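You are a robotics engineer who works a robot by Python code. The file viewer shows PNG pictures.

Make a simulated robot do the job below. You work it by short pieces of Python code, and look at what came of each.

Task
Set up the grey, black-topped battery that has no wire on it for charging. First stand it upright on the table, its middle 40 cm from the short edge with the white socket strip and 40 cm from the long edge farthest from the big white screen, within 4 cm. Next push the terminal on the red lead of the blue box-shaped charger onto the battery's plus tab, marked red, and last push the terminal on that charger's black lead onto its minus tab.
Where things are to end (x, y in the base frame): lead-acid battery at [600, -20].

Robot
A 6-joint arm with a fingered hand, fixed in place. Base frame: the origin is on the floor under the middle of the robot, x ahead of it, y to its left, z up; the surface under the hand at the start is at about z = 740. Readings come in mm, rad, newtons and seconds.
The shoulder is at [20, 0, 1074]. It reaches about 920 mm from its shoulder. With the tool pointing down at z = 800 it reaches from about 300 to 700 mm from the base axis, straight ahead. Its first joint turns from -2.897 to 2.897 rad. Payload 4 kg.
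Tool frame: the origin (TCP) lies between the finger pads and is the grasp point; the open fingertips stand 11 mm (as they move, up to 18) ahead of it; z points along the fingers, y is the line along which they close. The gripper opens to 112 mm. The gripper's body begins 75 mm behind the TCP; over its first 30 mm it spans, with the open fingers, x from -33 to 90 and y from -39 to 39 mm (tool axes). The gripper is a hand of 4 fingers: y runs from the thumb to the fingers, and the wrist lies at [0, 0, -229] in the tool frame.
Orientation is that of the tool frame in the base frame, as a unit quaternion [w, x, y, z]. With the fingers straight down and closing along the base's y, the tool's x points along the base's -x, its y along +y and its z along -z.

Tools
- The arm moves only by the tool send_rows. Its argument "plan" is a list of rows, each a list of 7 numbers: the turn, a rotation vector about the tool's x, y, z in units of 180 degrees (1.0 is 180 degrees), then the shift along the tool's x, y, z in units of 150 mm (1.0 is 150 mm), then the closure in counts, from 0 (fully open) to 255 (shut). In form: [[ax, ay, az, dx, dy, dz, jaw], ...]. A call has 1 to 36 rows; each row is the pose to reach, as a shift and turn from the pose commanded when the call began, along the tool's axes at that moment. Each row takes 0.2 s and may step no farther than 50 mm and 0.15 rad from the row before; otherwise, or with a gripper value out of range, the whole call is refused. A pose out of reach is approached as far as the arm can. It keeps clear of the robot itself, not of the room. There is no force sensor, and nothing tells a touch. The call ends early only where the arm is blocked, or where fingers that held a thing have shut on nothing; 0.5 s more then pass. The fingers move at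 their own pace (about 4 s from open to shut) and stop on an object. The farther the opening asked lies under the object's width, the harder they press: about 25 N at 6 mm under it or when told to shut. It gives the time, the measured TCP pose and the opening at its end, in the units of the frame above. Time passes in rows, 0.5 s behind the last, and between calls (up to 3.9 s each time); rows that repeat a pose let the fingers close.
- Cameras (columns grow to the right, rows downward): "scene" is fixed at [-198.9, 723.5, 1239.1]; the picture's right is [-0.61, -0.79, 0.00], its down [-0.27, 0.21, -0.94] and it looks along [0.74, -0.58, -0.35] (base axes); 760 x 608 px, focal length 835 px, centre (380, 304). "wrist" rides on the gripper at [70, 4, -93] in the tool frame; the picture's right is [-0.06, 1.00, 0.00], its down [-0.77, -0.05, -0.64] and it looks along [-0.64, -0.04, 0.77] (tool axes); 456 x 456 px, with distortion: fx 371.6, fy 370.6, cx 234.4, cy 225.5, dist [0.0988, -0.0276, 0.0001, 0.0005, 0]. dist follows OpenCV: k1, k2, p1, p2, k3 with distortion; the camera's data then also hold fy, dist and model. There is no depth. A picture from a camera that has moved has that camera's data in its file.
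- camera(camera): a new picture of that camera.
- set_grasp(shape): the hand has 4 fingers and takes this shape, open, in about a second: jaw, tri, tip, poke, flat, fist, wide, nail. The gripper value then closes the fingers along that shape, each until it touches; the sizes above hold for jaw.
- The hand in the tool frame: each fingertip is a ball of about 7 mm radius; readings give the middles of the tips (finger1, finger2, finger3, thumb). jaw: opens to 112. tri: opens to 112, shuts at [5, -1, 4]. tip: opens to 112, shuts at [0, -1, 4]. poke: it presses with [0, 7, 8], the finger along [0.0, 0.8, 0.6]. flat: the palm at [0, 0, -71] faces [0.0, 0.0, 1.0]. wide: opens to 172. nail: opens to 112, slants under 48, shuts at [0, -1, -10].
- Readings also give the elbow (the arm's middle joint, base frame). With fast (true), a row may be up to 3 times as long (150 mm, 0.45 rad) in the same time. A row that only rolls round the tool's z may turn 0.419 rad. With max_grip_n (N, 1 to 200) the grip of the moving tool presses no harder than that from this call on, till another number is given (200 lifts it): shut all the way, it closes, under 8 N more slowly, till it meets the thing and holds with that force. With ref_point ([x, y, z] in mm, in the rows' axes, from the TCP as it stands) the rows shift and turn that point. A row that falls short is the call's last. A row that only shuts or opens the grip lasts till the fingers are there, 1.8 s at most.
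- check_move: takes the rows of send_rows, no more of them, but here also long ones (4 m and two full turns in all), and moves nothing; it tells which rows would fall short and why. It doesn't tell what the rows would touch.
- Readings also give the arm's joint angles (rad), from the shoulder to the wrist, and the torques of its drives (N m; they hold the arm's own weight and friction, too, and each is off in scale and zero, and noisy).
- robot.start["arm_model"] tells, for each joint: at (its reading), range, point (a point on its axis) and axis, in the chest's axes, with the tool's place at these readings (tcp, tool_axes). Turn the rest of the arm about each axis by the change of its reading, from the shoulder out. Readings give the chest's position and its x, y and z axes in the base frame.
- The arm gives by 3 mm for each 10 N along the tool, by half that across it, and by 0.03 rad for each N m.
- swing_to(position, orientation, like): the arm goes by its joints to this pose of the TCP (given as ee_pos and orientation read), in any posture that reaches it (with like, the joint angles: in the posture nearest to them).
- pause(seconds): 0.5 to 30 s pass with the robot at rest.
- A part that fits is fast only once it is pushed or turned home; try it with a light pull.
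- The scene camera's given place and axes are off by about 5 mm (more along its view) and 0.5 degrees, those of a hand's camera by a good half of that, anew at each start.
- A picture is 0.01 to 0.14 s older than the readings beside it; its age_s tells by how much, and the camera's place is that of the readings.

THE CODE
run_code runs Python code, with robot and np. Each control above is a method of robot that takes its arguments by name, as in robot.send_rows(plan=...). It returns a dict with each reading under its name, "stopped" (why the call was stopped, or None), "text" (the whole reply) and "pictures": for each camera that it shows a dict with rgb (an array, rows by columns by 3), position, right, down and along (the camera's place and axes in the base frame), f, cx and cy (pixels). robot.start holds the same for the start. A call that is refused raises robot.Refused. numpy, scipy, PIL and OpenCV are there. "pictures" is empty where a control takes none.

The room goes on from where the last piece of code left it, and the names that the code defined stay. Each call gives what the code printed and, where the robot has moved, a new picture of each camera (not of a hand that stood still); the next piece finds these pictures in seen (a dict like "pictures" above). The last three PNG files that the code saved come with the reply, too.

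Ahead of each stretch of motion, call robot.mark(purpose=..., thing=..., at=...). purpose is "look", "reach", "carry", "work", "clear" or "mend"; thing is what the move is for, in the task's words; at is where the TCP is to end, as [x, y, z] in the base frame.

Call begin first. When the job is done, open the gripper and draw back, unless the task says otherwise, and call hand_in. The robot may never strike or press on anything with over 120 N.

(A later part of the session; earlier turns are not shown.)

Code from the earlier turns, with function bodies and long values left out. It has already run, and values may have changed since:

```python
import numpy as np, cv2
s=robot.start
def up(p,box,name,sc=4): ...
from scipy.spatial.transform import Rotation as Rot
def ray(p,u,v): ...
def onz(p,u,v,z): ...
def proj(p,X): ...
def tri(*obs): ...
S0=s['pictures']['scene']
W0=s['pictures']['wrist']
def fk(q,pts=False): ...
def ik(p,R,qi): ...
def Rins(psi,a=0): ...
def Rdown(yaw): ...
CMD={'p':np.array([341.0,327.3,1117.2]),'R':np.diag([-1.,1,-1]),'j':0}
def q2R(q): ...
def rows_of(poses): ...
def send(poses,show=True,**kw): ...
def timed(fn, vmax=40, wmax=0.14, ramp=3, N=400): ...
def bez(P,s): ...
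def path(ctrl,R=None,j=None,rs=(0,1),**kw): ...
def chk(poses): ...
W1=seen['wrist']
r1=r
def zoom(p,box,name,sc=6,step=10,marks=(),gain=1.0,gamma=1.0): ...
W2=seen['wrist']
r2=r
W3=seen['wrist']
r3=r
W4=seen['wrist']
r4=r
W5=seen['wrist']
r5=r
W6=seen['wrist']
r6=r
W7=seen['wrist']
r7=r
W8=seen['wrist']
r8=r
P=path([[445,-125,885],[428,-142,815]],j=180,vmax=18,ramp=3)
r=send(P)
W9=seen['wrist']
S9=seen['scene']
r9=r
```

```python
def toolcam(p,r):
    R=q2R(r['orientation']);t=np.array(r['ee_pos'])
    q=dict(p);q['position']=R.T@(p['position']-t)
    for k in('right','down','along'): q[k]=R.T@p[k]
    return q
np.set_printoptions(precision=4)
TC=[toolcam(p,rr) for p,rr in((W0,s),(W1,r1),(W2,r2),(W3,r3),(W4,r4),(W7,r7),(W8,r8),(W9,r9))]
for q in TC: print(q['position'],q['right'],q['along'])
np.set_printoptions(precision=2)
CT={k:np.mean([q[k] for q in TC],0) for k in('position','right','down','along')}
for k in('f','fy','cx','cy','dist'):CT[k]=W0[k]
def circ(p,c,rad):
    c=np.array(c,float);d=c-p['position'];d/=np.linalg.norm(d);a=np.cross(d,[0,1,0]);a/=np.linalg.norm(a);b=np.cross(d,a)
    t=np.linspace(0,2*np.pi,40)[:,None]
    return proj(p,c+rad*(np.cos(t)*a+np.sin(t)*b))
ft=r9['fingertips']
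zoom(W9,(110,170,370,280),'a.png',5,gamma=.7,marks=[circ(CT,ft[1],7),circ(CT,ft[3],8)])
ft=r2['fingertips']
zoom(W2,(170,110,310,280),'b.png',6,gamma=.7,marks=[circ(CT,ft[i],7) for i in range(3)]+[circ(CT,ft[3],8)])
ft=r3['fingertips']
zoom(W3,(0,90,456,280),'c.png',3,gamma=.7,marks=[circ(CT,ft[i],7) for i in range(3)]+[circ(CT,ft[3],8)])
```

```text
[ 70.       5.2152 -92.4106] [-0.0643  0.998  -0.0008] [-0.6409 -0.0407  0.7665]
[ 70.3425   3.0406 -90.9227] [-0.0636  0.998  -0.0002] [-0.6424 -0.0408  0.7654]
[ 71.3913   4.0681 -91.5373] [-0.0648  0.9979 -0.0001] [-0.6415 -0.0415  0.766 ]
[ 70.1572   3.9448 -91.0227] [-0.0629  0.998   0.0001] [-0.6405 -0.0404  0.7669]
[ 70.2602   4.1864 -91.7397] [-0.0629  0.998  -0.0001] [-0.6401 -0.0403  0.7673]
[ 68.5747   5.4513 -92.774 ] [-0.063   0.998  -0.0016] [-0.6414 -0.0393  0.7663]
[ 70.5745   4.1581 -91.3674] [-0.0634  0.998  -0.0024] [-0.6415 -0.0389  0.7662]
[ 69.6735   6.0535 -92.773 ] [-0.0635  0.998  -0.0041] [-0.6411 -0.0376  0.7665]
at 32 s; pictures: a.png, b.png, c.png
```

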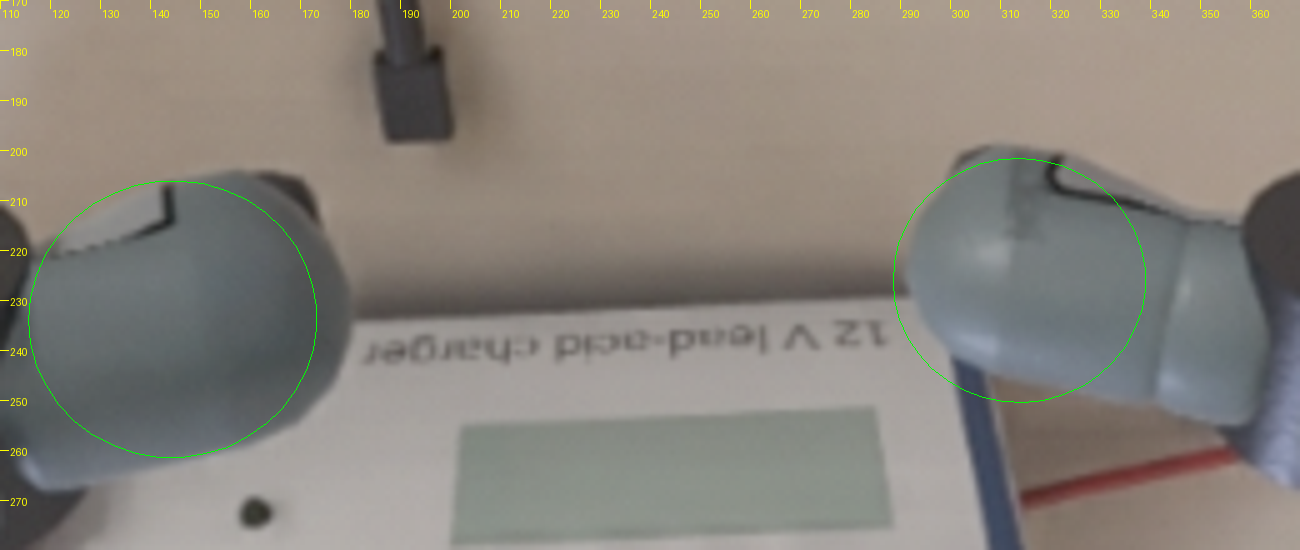

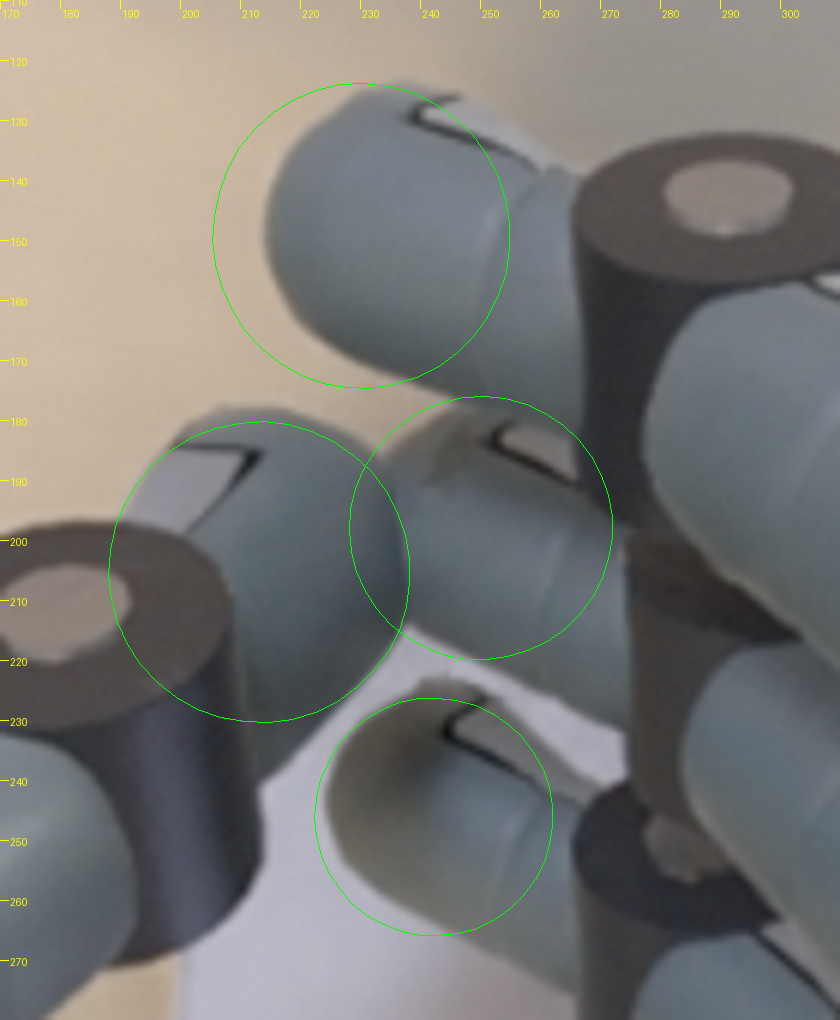

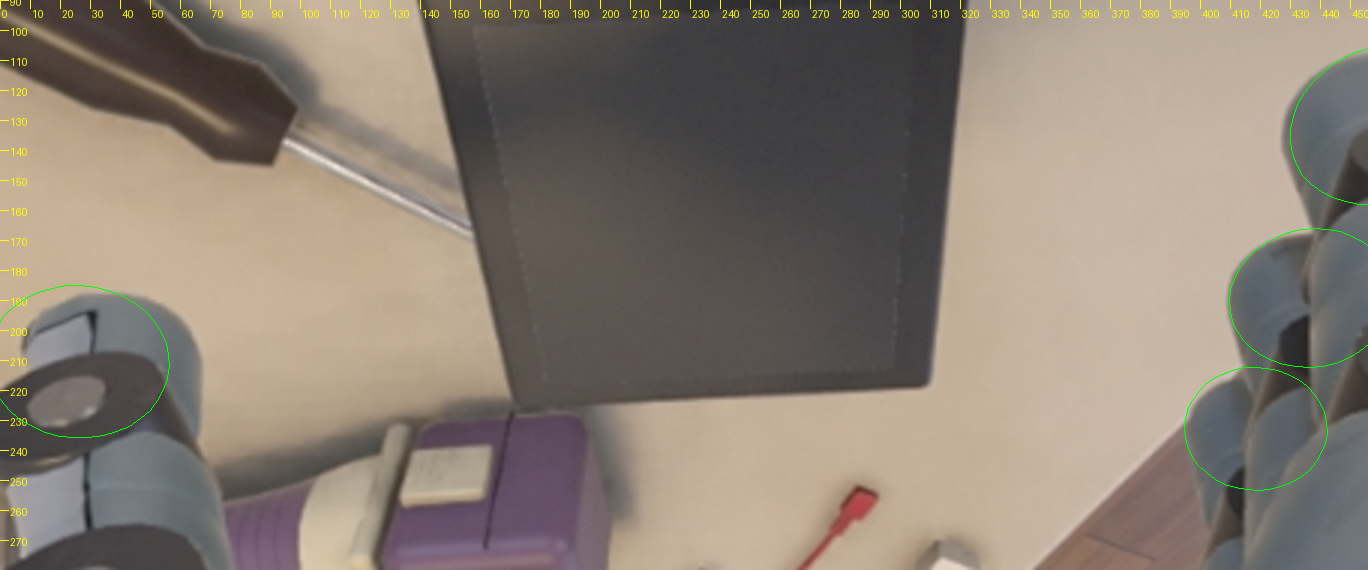

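```python
CT['position']=np.array([70.1,4.4,-92.4])
Rc=np.c_[CT['right'],CT['down'],CT['along']];U,_,Vt=np.linalg.svd(Rc);Rc=U@Vt
def toolpose(p):
    R=np.c_[p['right'],p['down'],p['along']]@Rc.T
    return p['position']-R@CT['position'],R
for p,rr in((W0,s),(W1,r1),(W2,r2),(W3,r3),(W4,r4),(W5,r5),(W6,r6),(W7,r7),(W8,r8),(W9,r9)):
    print(toolpose(p)[0],rr['ee_pos'],fk(np.array(rr['joint angles']))[0])
r=send(path([[422.8,-140.9,753]],j=214,vmax=20))
```

```text
[ 340.77  328.13 1117.3 ] [340.7, 327.4, 1117.3] [ 340.7   327.54 1117.81]
[448.63 479.7  899.63] [447.3, 479.1, 901.0] [447.45 478.64 899.27]
[448.33 479.83 812.18] [447.3, 480.7, 813.0] [446.93 479.8  811.71]
[390.51 555.33 886.07] [390.0, 555.2, 887.5] [389.39 554.32 886.09]
[389.77 557.68 808.84] [389.4, 557.8, 809.6] [389.88 556.26 808.88]
[387.81 557.09 808.37] [388.8, 555.5, 807.9] [389.47 556.3  807.92]
[620.93  -4.78 850.68] [620.0, -5.4, 850.3] [619.33  -5.54 850.67]
[620.05  -4.28 808.68] [618.5, -5.4, 808.3] [618.62  -5.39 808.12]
[561.36 -42.93 886.09] [561.8, -42.8, 887.1] [561.14 -43.39 885.22]
[ 427.31 -141.17  815.96] [426.9, -143.1, 815.6] [ 427.63 -141.89  815.69]
time_s: 33.5
ee_pos: [423.6, -140.1, 754.8]
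orientation: [-0.001, -0.001, 1.0, -0.001]
gripper_width: 18.4
shape: nail
fingertips: [[18.9, 84.2, -8.7], [-0.5, 15.3, -9.7], [-18.9, 83.1, -6.8], [-0.5, -17.6, -10.4]]
joint angles: [0.337, 0.942, 0.0, 2.014, 0.0, 0.187, -1.909]
joint torques: [0.17, -22.16, -0.45, -1.91, -0.01, -0.01, 0.23]
elbow: [339.5, -111.6, 1272.8]
joints allow a turn about the tool's z of: [4.887, -1.047]
chest position: [0.5, 0.1, 1073.6]
chest axes: [[1.0, 0.0, 0.0], [0.0, 1.0, 0.0], [0.0, 0.0, 1.0]]
cmd [ 422.8 -140.9  753. ] err [0.8 0.8 1.8] rot err deg [-0.11  0.11  0.11]
at 34 s; pictures: scene, wrist
```

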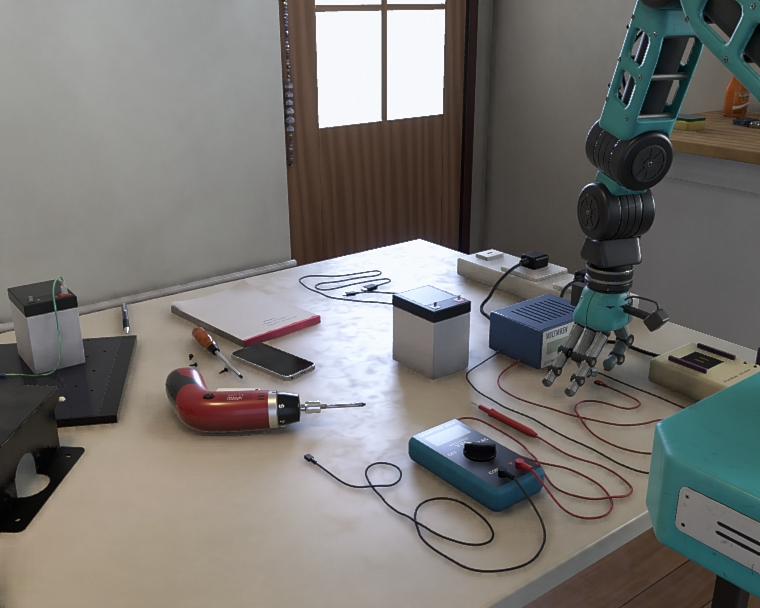

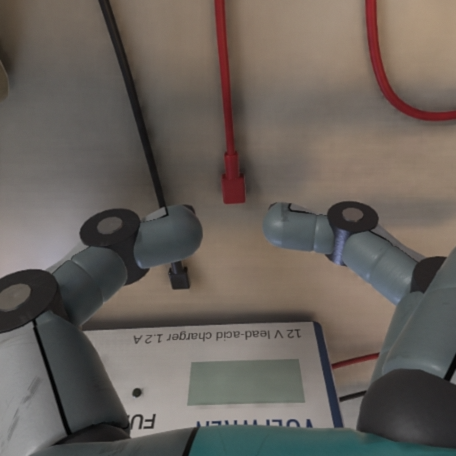

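```python
W10=seen['wrist'];S10=seen['scene'];r10=r
print(toolpose(W10)[0],fk(np.array(r['joint angles']))[0])
ft=r['fingertips']
zoom(W10,(150,135,320,265),'a.png',8,gamma=.7,marks=[circ(CT,ft[1],7),circ(CT,ft[3],8)])
def camat(t,R):
    q=dict(CT);q['position']=np.array(t)+R@CT['position']
    for k in('right','down','along'):q[k]=R@CT[k]
    return q
def best(p,rr):
    t1,R1=toolpose(p);t2,R2=fk(np.array(rr['joint angles']))
    t=(t1+t2+np.array(rr['ee_pos']))/3
    R=Rot.from_matrix([R1,R2,q2R(rr['orientation'])]).mean().as_matrix()
    q=camat(t,R);q['rgb']=p['rgb'];q['t']=t;q['R']=R
    return q
B9=best(W9,r9);B10=best(W10,r10);print(B9['t'],B10['t'])
for a,b in(((235.7,118.5),(234.7,203.3)),((234.6,95.8),(233.5,178.5)),((193.5,198),(181,289)),((285,251.3),(299,358.5)),((202,255),(190.5,362))):
    print(tri((B9,*a),(B10,*b)))
zoom(S10,(520,280,690,420),'b.png',6,gamma=.8)
```

```text
[ 424.67 -140.3   754.71] [ 424.   -141.54  754.02]
[ 427.28 -142.05  815.75] [ 424.09 -140.65  754.51]
(array([ 429.92, -141.19,  744.19]), [0.3, 0.3])
(array([ 419.02, -140.97,  745.53]), [0.4, 0.4])
(array([ 474.15, -166.7 ,  743.23]), [0.4, 0.4])
(array([ 499.51, -118.5 ,  761.72]), [0.3, 0.3])
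(array([ 499.78, -164.11,  761.53]), [0.2, 0.2])
at 34 s; pictures: a.png, b.png
```

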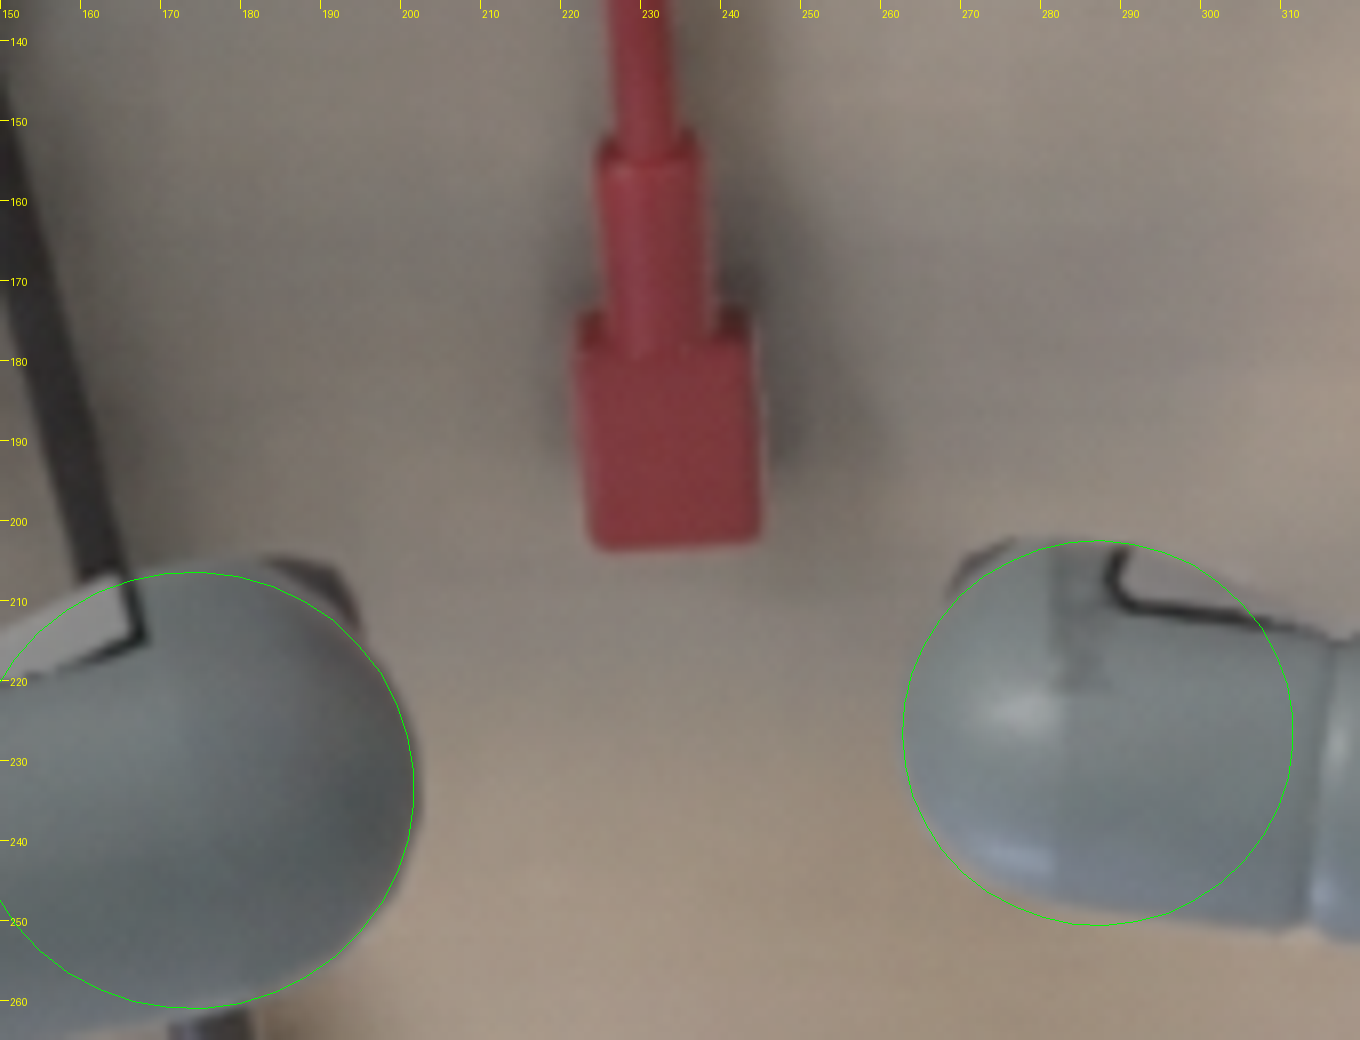

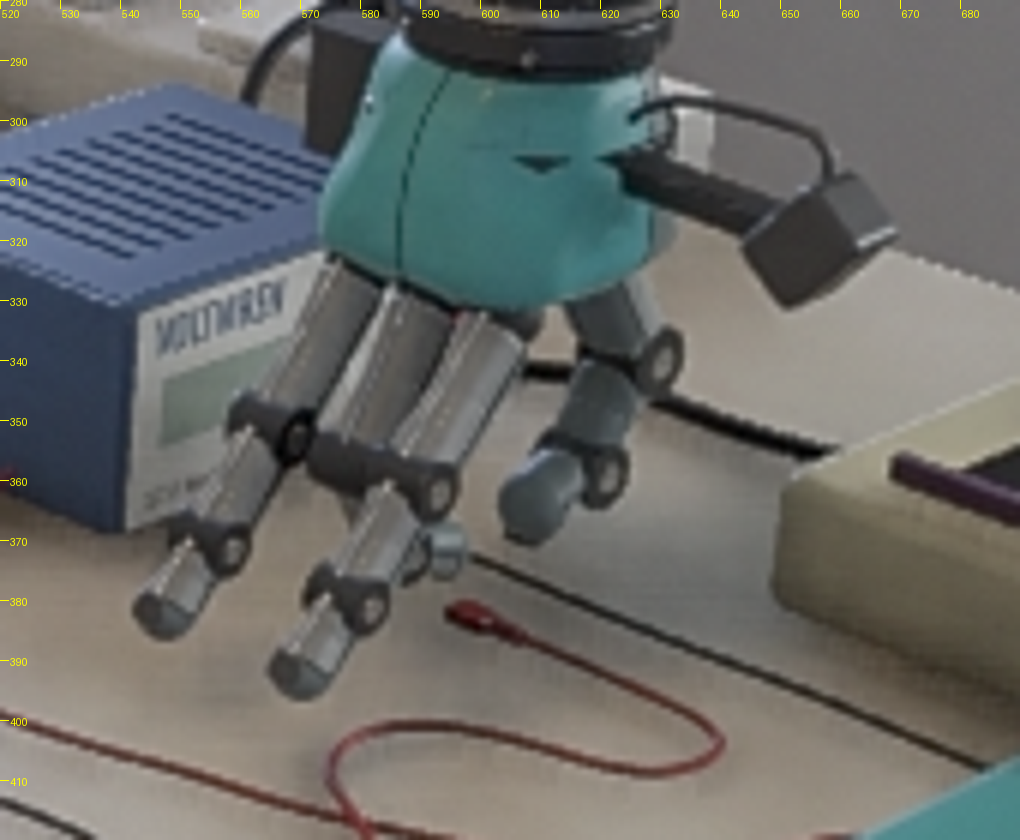

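```python
r=send(path([[422.0,-140.8,736]],vmax=8,ramp=2))
```

```text
time_s: 34.9
ee_pos: [422.7, -140.1, 737.6]
orientation: [-0.001, -0.002, 1.0, 0.001]
gripper_width: 18.8
shape: nail
fingertips: [[19.2, 83.7, -8.4], [-0.5, 15.3, -9.7], [-20.0, 84.6, -9.9], [0.4, -18.5, -12.0]]
joint angles: [0.339, 0.986, 0.0, 2.004, -0.003, 0.155, -1.913]
joint torques: [0.07, -21.05, -0.31, -2.16, 0.05, 0.05, 0.23]
elbow: [346.8, -112.3, 1257.6]
joints allow a turn about the tool's z of: [4.887, -1.047]
chest position: [0.5, 0.1, 1073.6]
chest axes: [[1.0, 0.0, 0.0], [0.0, 1.0, 0.0], [0.0, 0.0, 1.0]]
cmd [ 422.  -140.8  736. ] err [0.7 0.7 1.6] rot err deg [0.11 0.11 0.23]
at 35 s; pictures: scene, wrist
```

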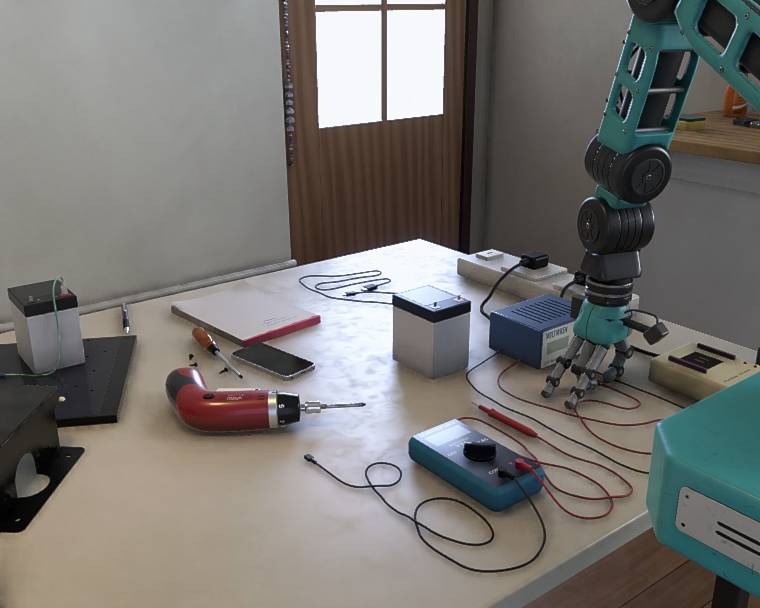

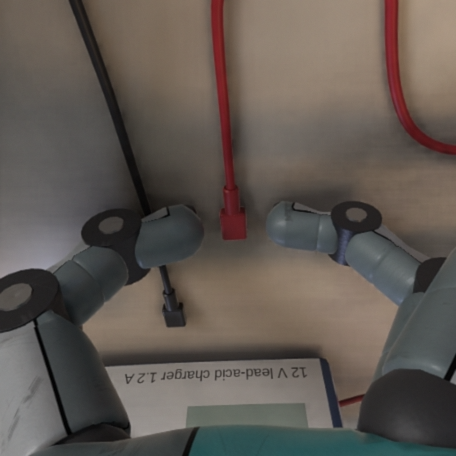

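```python
W11=seen['wrist'];S11=seen['scene'];r11=r;B11=best(W11,r11);print(B11['t'])
zoom(W11,(150,155,320,275),'a.png',8,gamma=.7)
r=send([(CMD['p']+[0,0,-0.5],CMD['R'],255)]*8,max_grip_n=5)
p=robot.camera(camera='wrist')['pictures']['wrist']
zoom(p,(150,155,320,275),'b.png',8,gamma=.7)
```

```text
[ 422.59 -140.12  736.56]
time_s: 37.5
ee_pos: [424.0, -140.8, 738.9]
orientation: [-0.001, -0.002, 1.0, 0.006]
gripper_width: 3.0
shape: nail
fingertips: [[19.5, 81.7, -5.4], [0.3, 7.4, -10.1], [-19.4, 82.2, -6.5], [0.0, -10.9, -10.8]]
joint angles: [0.342, 0.984, 0.0, 2.0, -0.01, 0.164, -1.915]
joint torques: [1.35, -19.76, -0.44, -2.01, 0.82, -0.21, 0.13]
elbow: [344.1, -115.2, 1256.2]
joints allow a turn about the tool's z of: [4.887, -1.047]
chest position: [0.4, 0.1, 1073.6]
chest axes: [[1.0, 0.0, 0.0001], [0.0, 1.0, 0.0], [-0.0001, 0.0, 1.0]]
cmd [ 422.  -140.8  735.5] err [2.  0.  3.4] rot err deg [0.69 0.11 0.23]
at 38 s; pictures: scene, wrist, a.png, b.png
```

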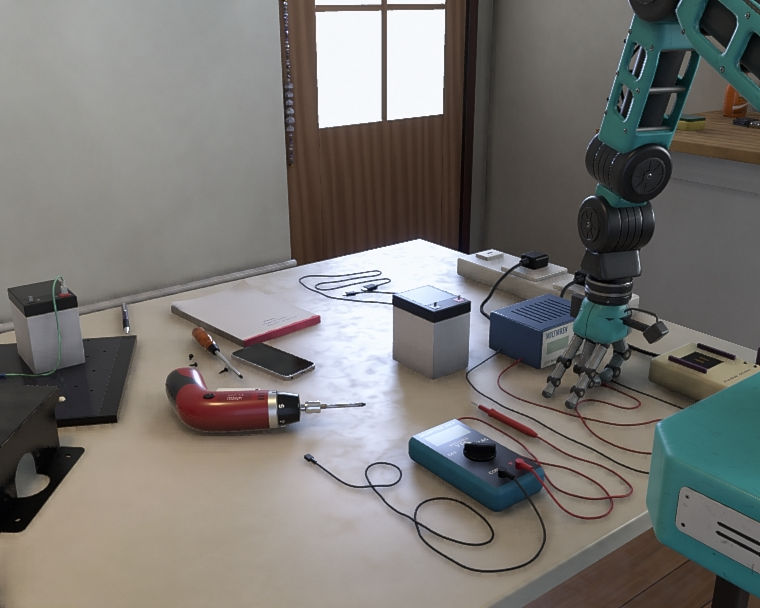

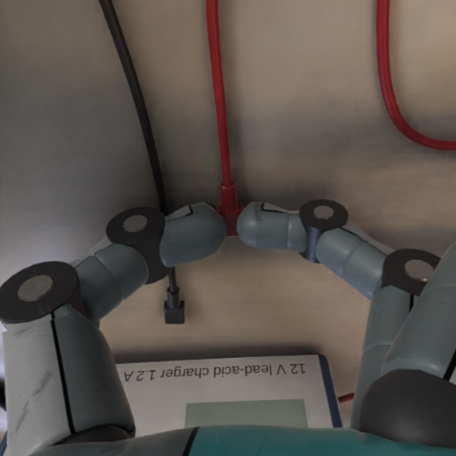

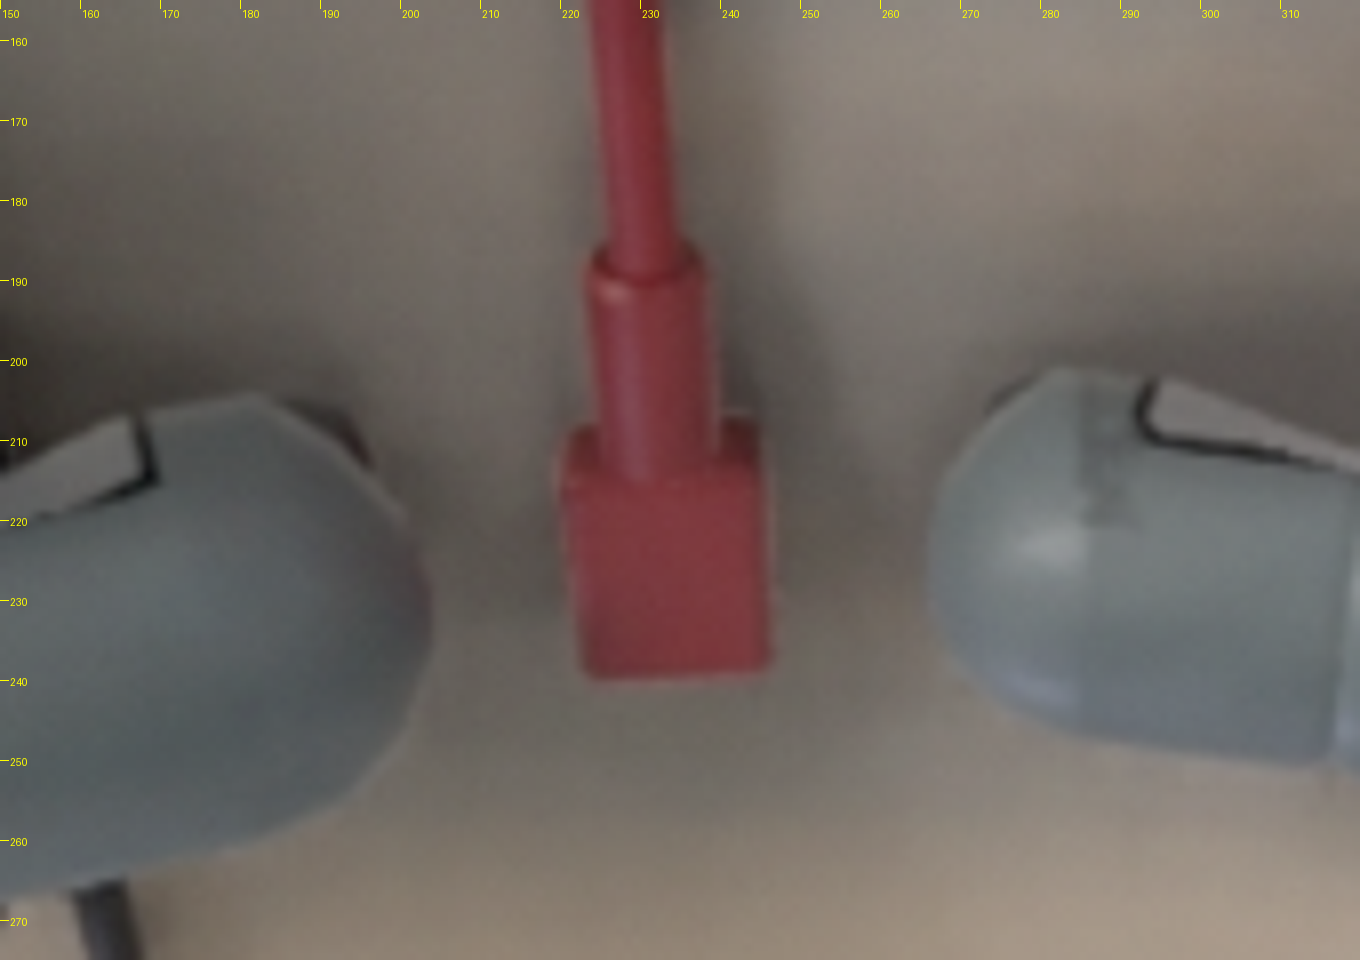

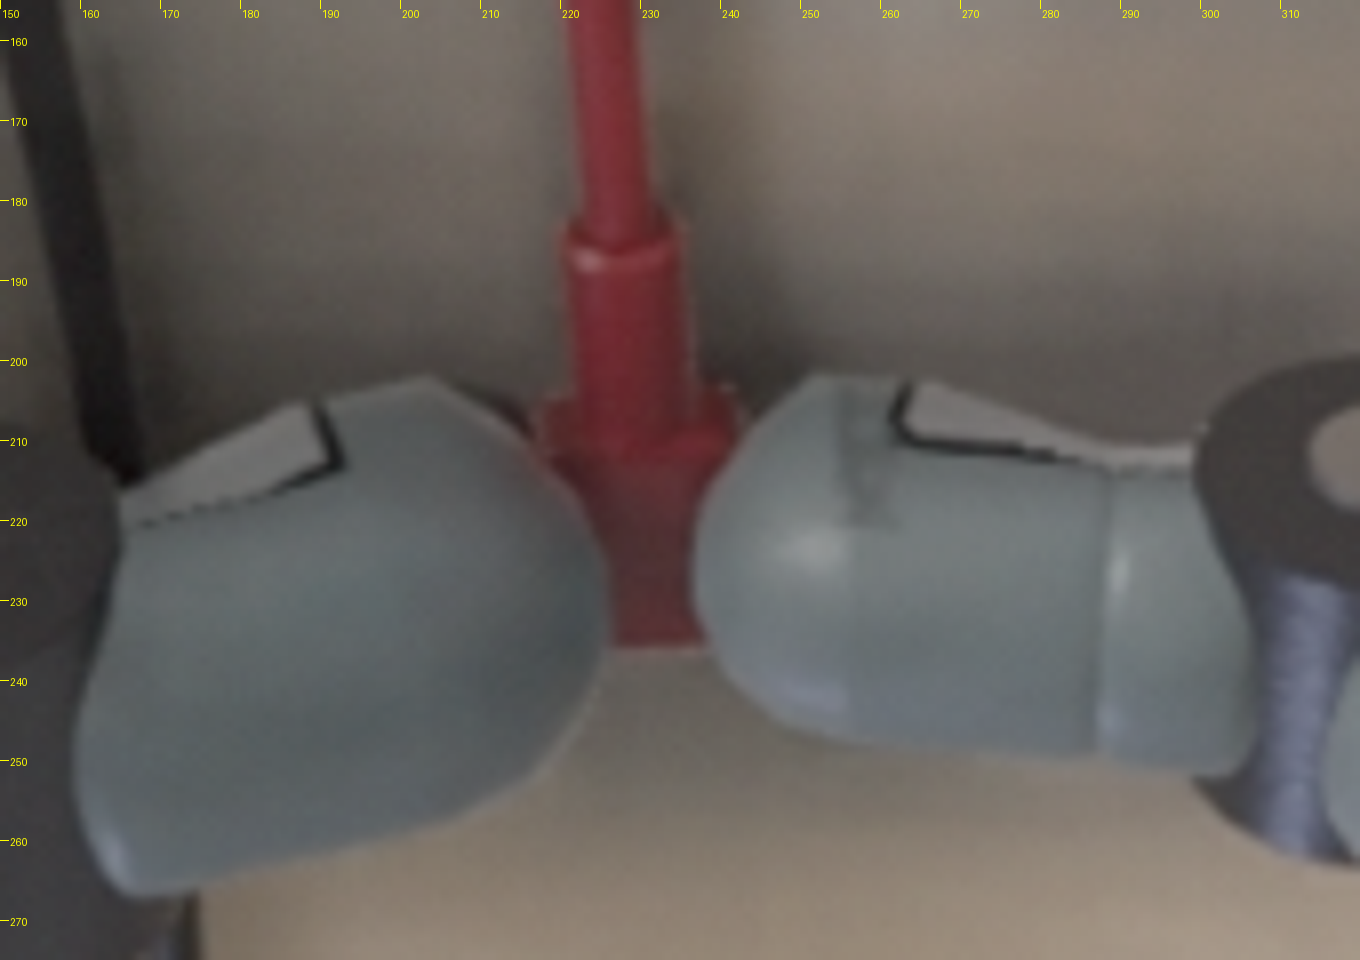

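```python
W12=seen['wrist'];r12=r
robot.mark(purpose='carry',thing='terminal on the red lead of the blue charger',at=[595,-28,860])
p0=CMD['p'].copy()
r=send([(p0+[0,0,z],CMD['R'],255) for z in(4,11,19,27,35)])
p=robot.camera(camera='wrist')['pictures']['wrist']
zoom(p,(150,155,320,275),'b.png',8,gamma=.7)
```

```text
time_s: 39.0
ee_pos: [422.8, -140.2, 771.0]
orientation: [-0.001, -0.001, 1.0, -0.001]
gripper_width: 1.4
shape: nail
fingertips: [[19.2, 76.9, -3.2], [-0.1, 5.5, -8.8], [-19.1, 70.5, 1.0], [0.0, -10.9, -10.8]]
joint angles: [0.333, 0.897, 0.0, 2.032, 0.0, 0.213, -1.906]
joint torques: [-0.2, -21.08, -0.33, -1.94, -0.01, 0.13, 0.19]
elbow: [328.5, -106.2, 1285.4]
joints allow a turn about the tool's z of: [4.887, -1.047]
chest position: [0.5, 0.1, 1073.6]
chest axes: [[1.0, 0.0, 0.0], [0.0, 1.0, 0.0], [0.0, 0.0, 1.0]]
cmd [ 422.  -140.8  770.5] err [0.8 0.6 0.5] rot err deg [-0.11  0.11  0.11]
at 39 s; pictures: scene, wrist, b.png
```

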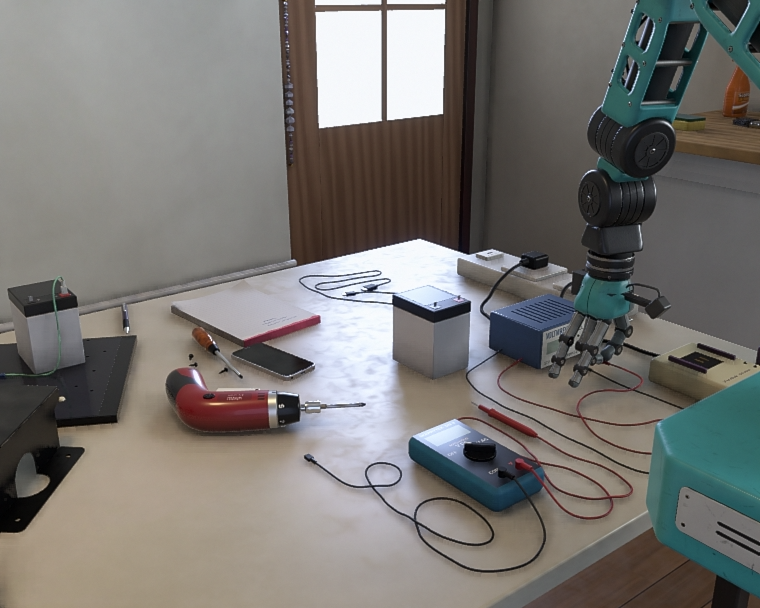

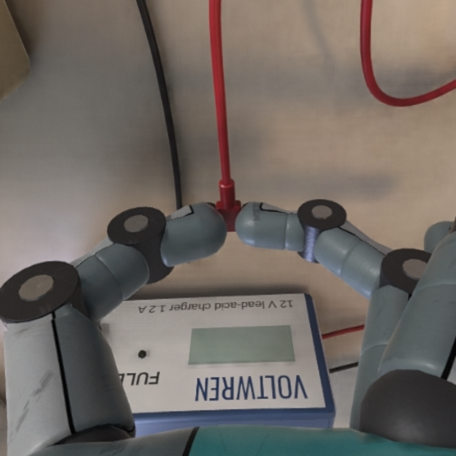

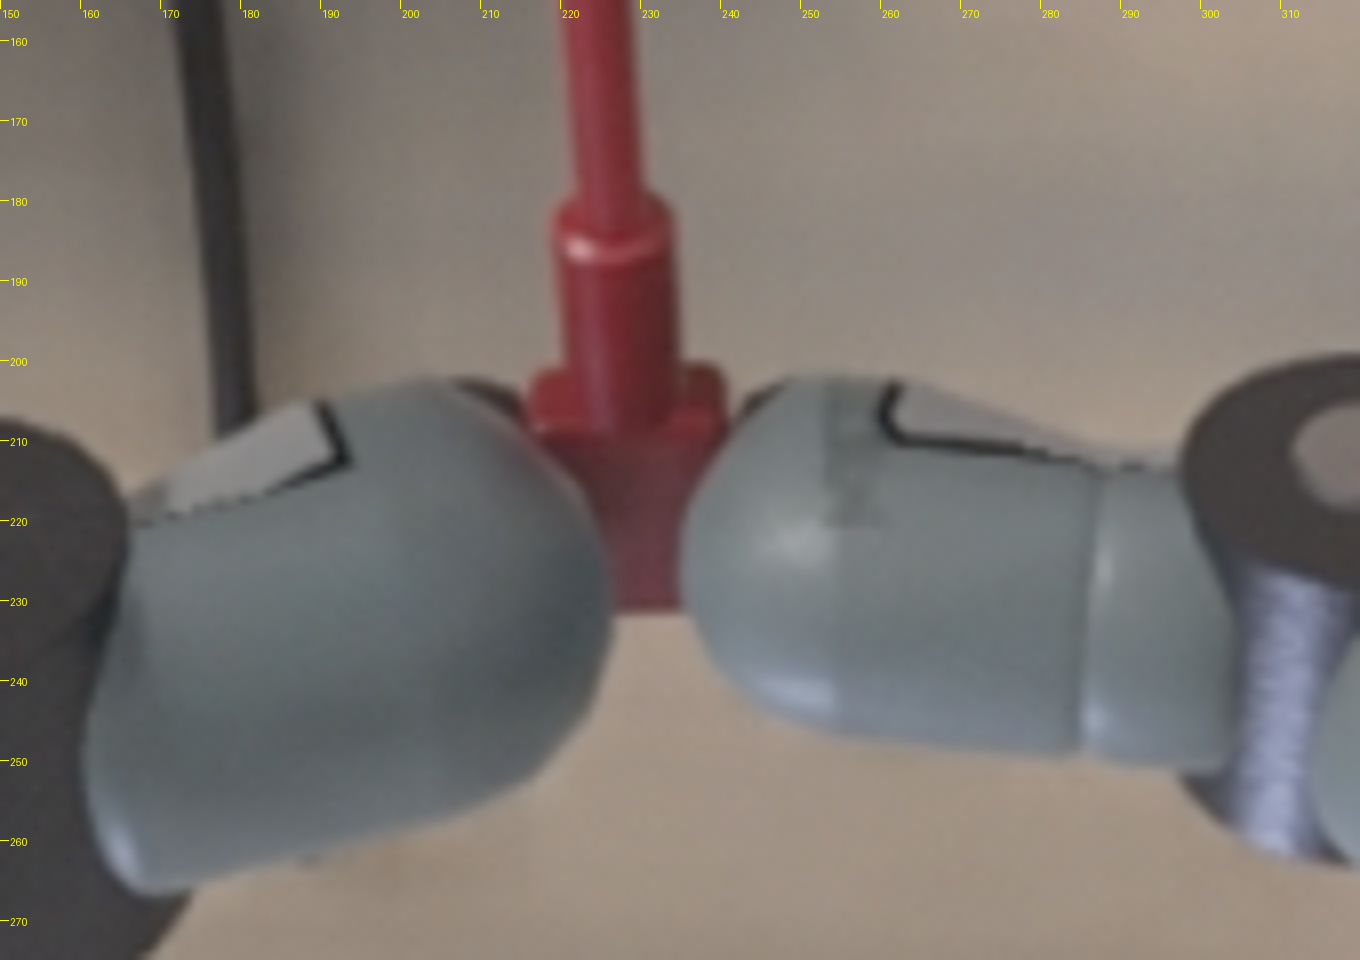

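```python
W13=seen['wrist'];r13=r
p0=CMD['p'].copy()
r=send([(p0+[0,0,z],CMD['R'],255) for z in(3,6,9,12)],max_grip_n=12)
p=robot.camera(camera='wrist')['pictures']['wrist']
zoom(p,(150,155,320,275),'b.png',8,gamma=.7)
```

```text
time_s: 40.3
ee_pos: [421.7, -141.2, 783.1]
orientation: [-0.001, -0.001, 1.0, -0.001]
gripper_width: 0.2
shape: nail
fingertips: [[18.6, 70.3, 0.8], [-0.1, 5.5, -8.8], [-19.4, 66.3, 3.0], [-0.1, -10.1, -9.5]]
joint angles: [0.337, 0.867, 0.0, 2.04, 0.0, 0.236, -1.909]
joint torques: [-0.18, -20.96, -0.28, -2.05, -0.01, 0.08, 0.22]
elbow: [323.0, -108.1, 1298.4]
joints allow a turn about the tool's z of: [4.887, -1.047]
chest position: [0.5, 0.1, 1073.6]
chest axes: [[1.0, 0.0, 0.0], [0.0, 1.0, 0.0], [0.0, 0.0, 1.0]]
cmd [ 422.  -140.8  782.5] err [-0.3 -0.4  0.6] rot err deg [-0.11  0.11  0.11]
at 40 s; pictures: scene, wrist, b.png
```

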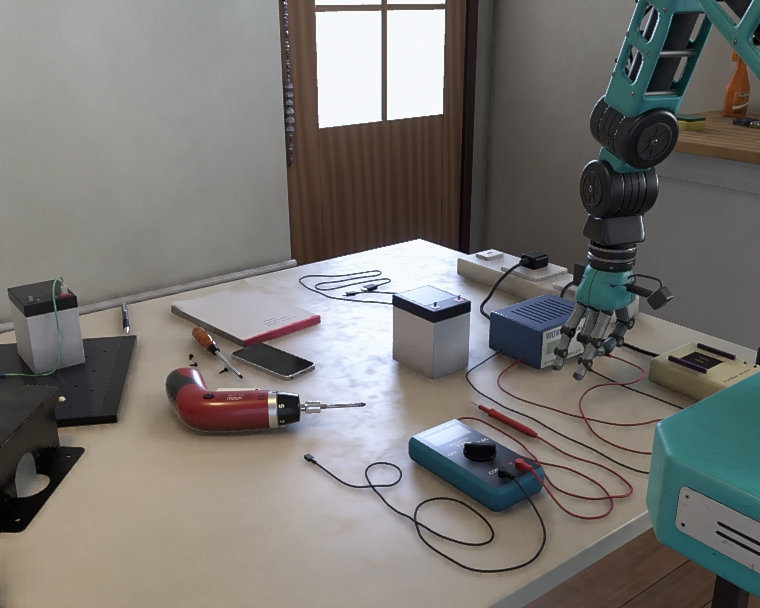

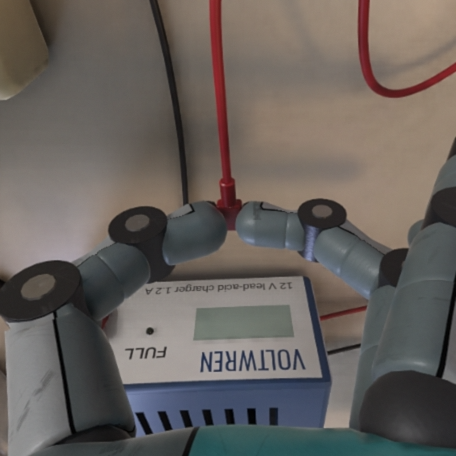

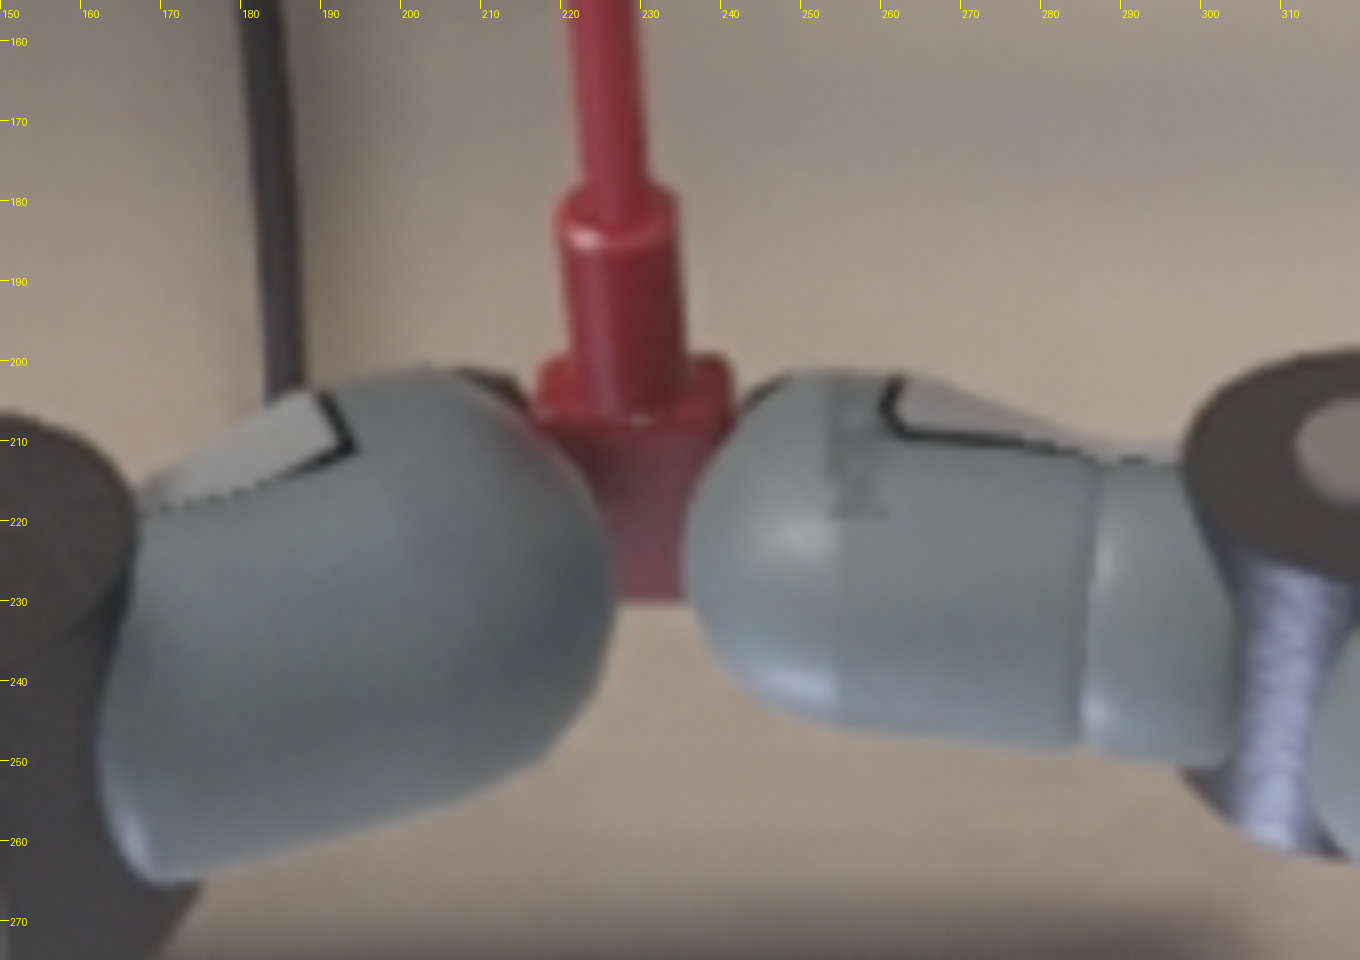

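```python
W14=seen['wrist'];r14=r
c=robot.camera(camera='scene');print(c['text'])
zoom(c['pictures']['scene'],(520,260,690,420),'b.png',6,gamma=.8)
c=robot.camera(camera='wrist');print(c['text'])
zoom(c['pictures']['wrist'],(0,0,456,456),'a.png',2,step=50)
```

```text
taken
taken
at 40 s; pictures: b.png, a.png
```

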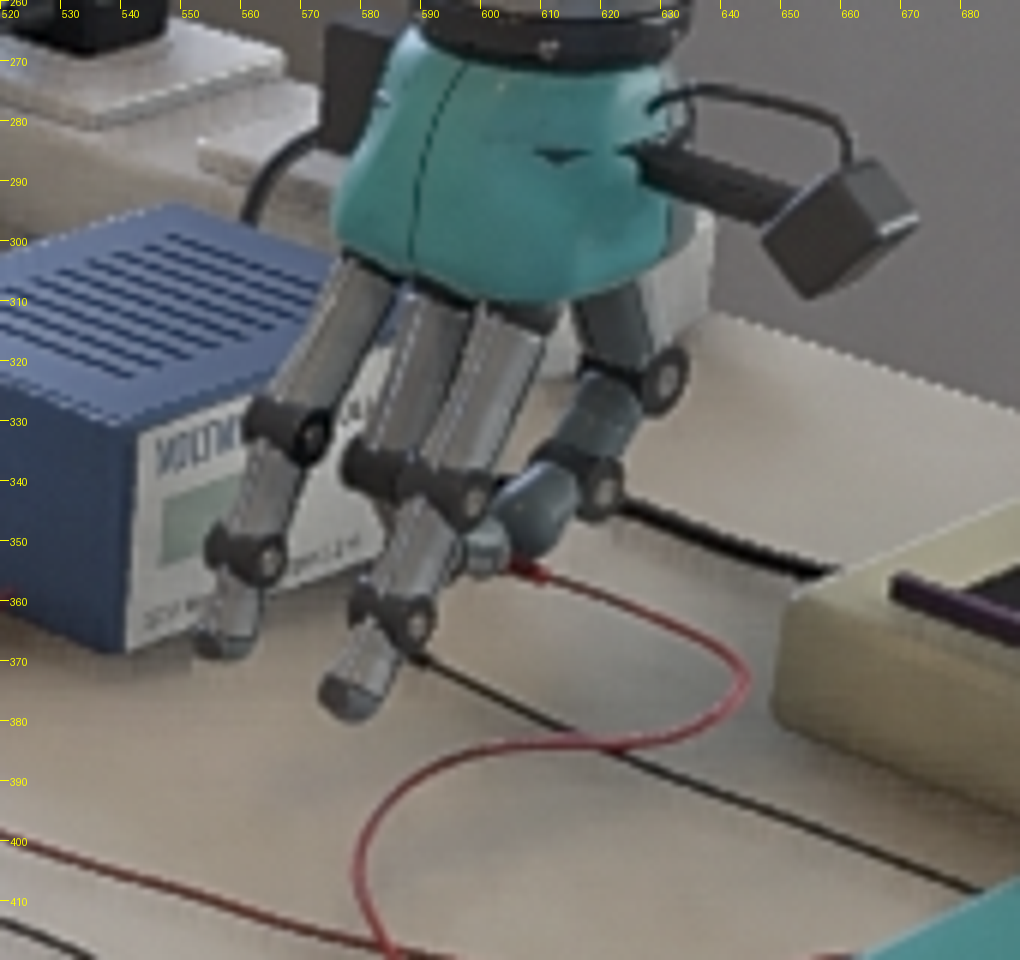

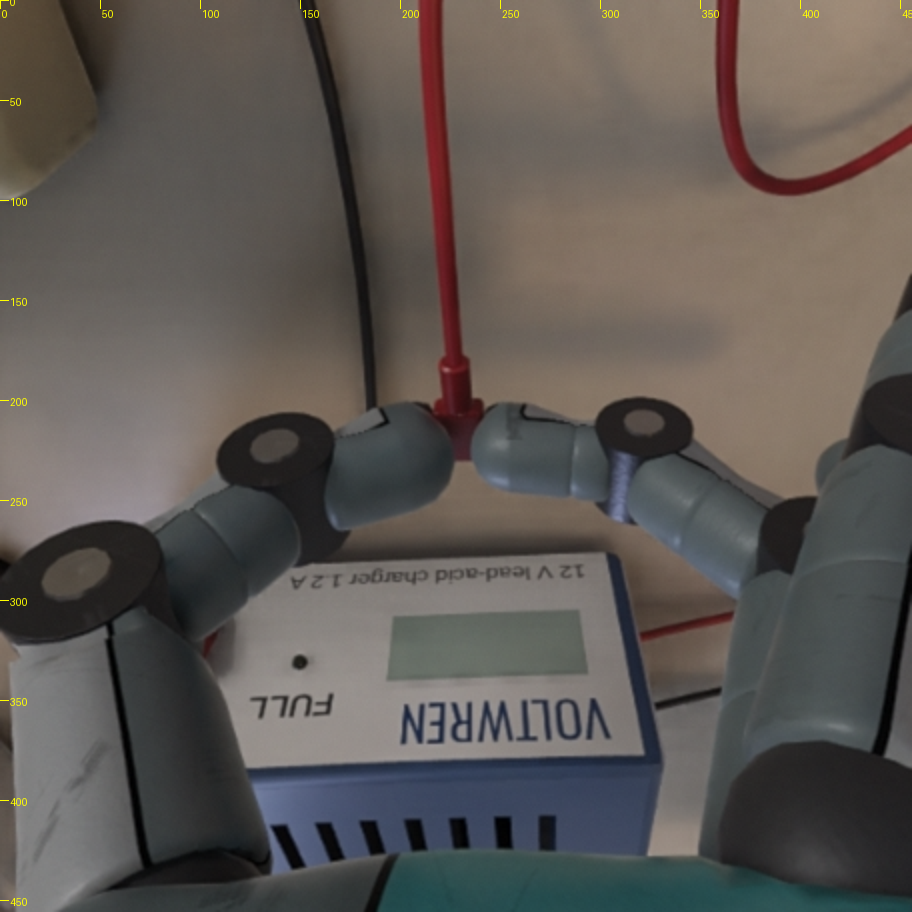

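```python
zoom(W7,(50,125,380,215),'a.png',5,gamma=.7)
zoom(W8,(230,65,410,300),'b.png',6,gamma=.7)
zoom(W2,(185,360,285,425),'c.png',12,gamma=.7,step=5)
```

```text
at 40 s; pictures: a.png, b.png, c.png
```

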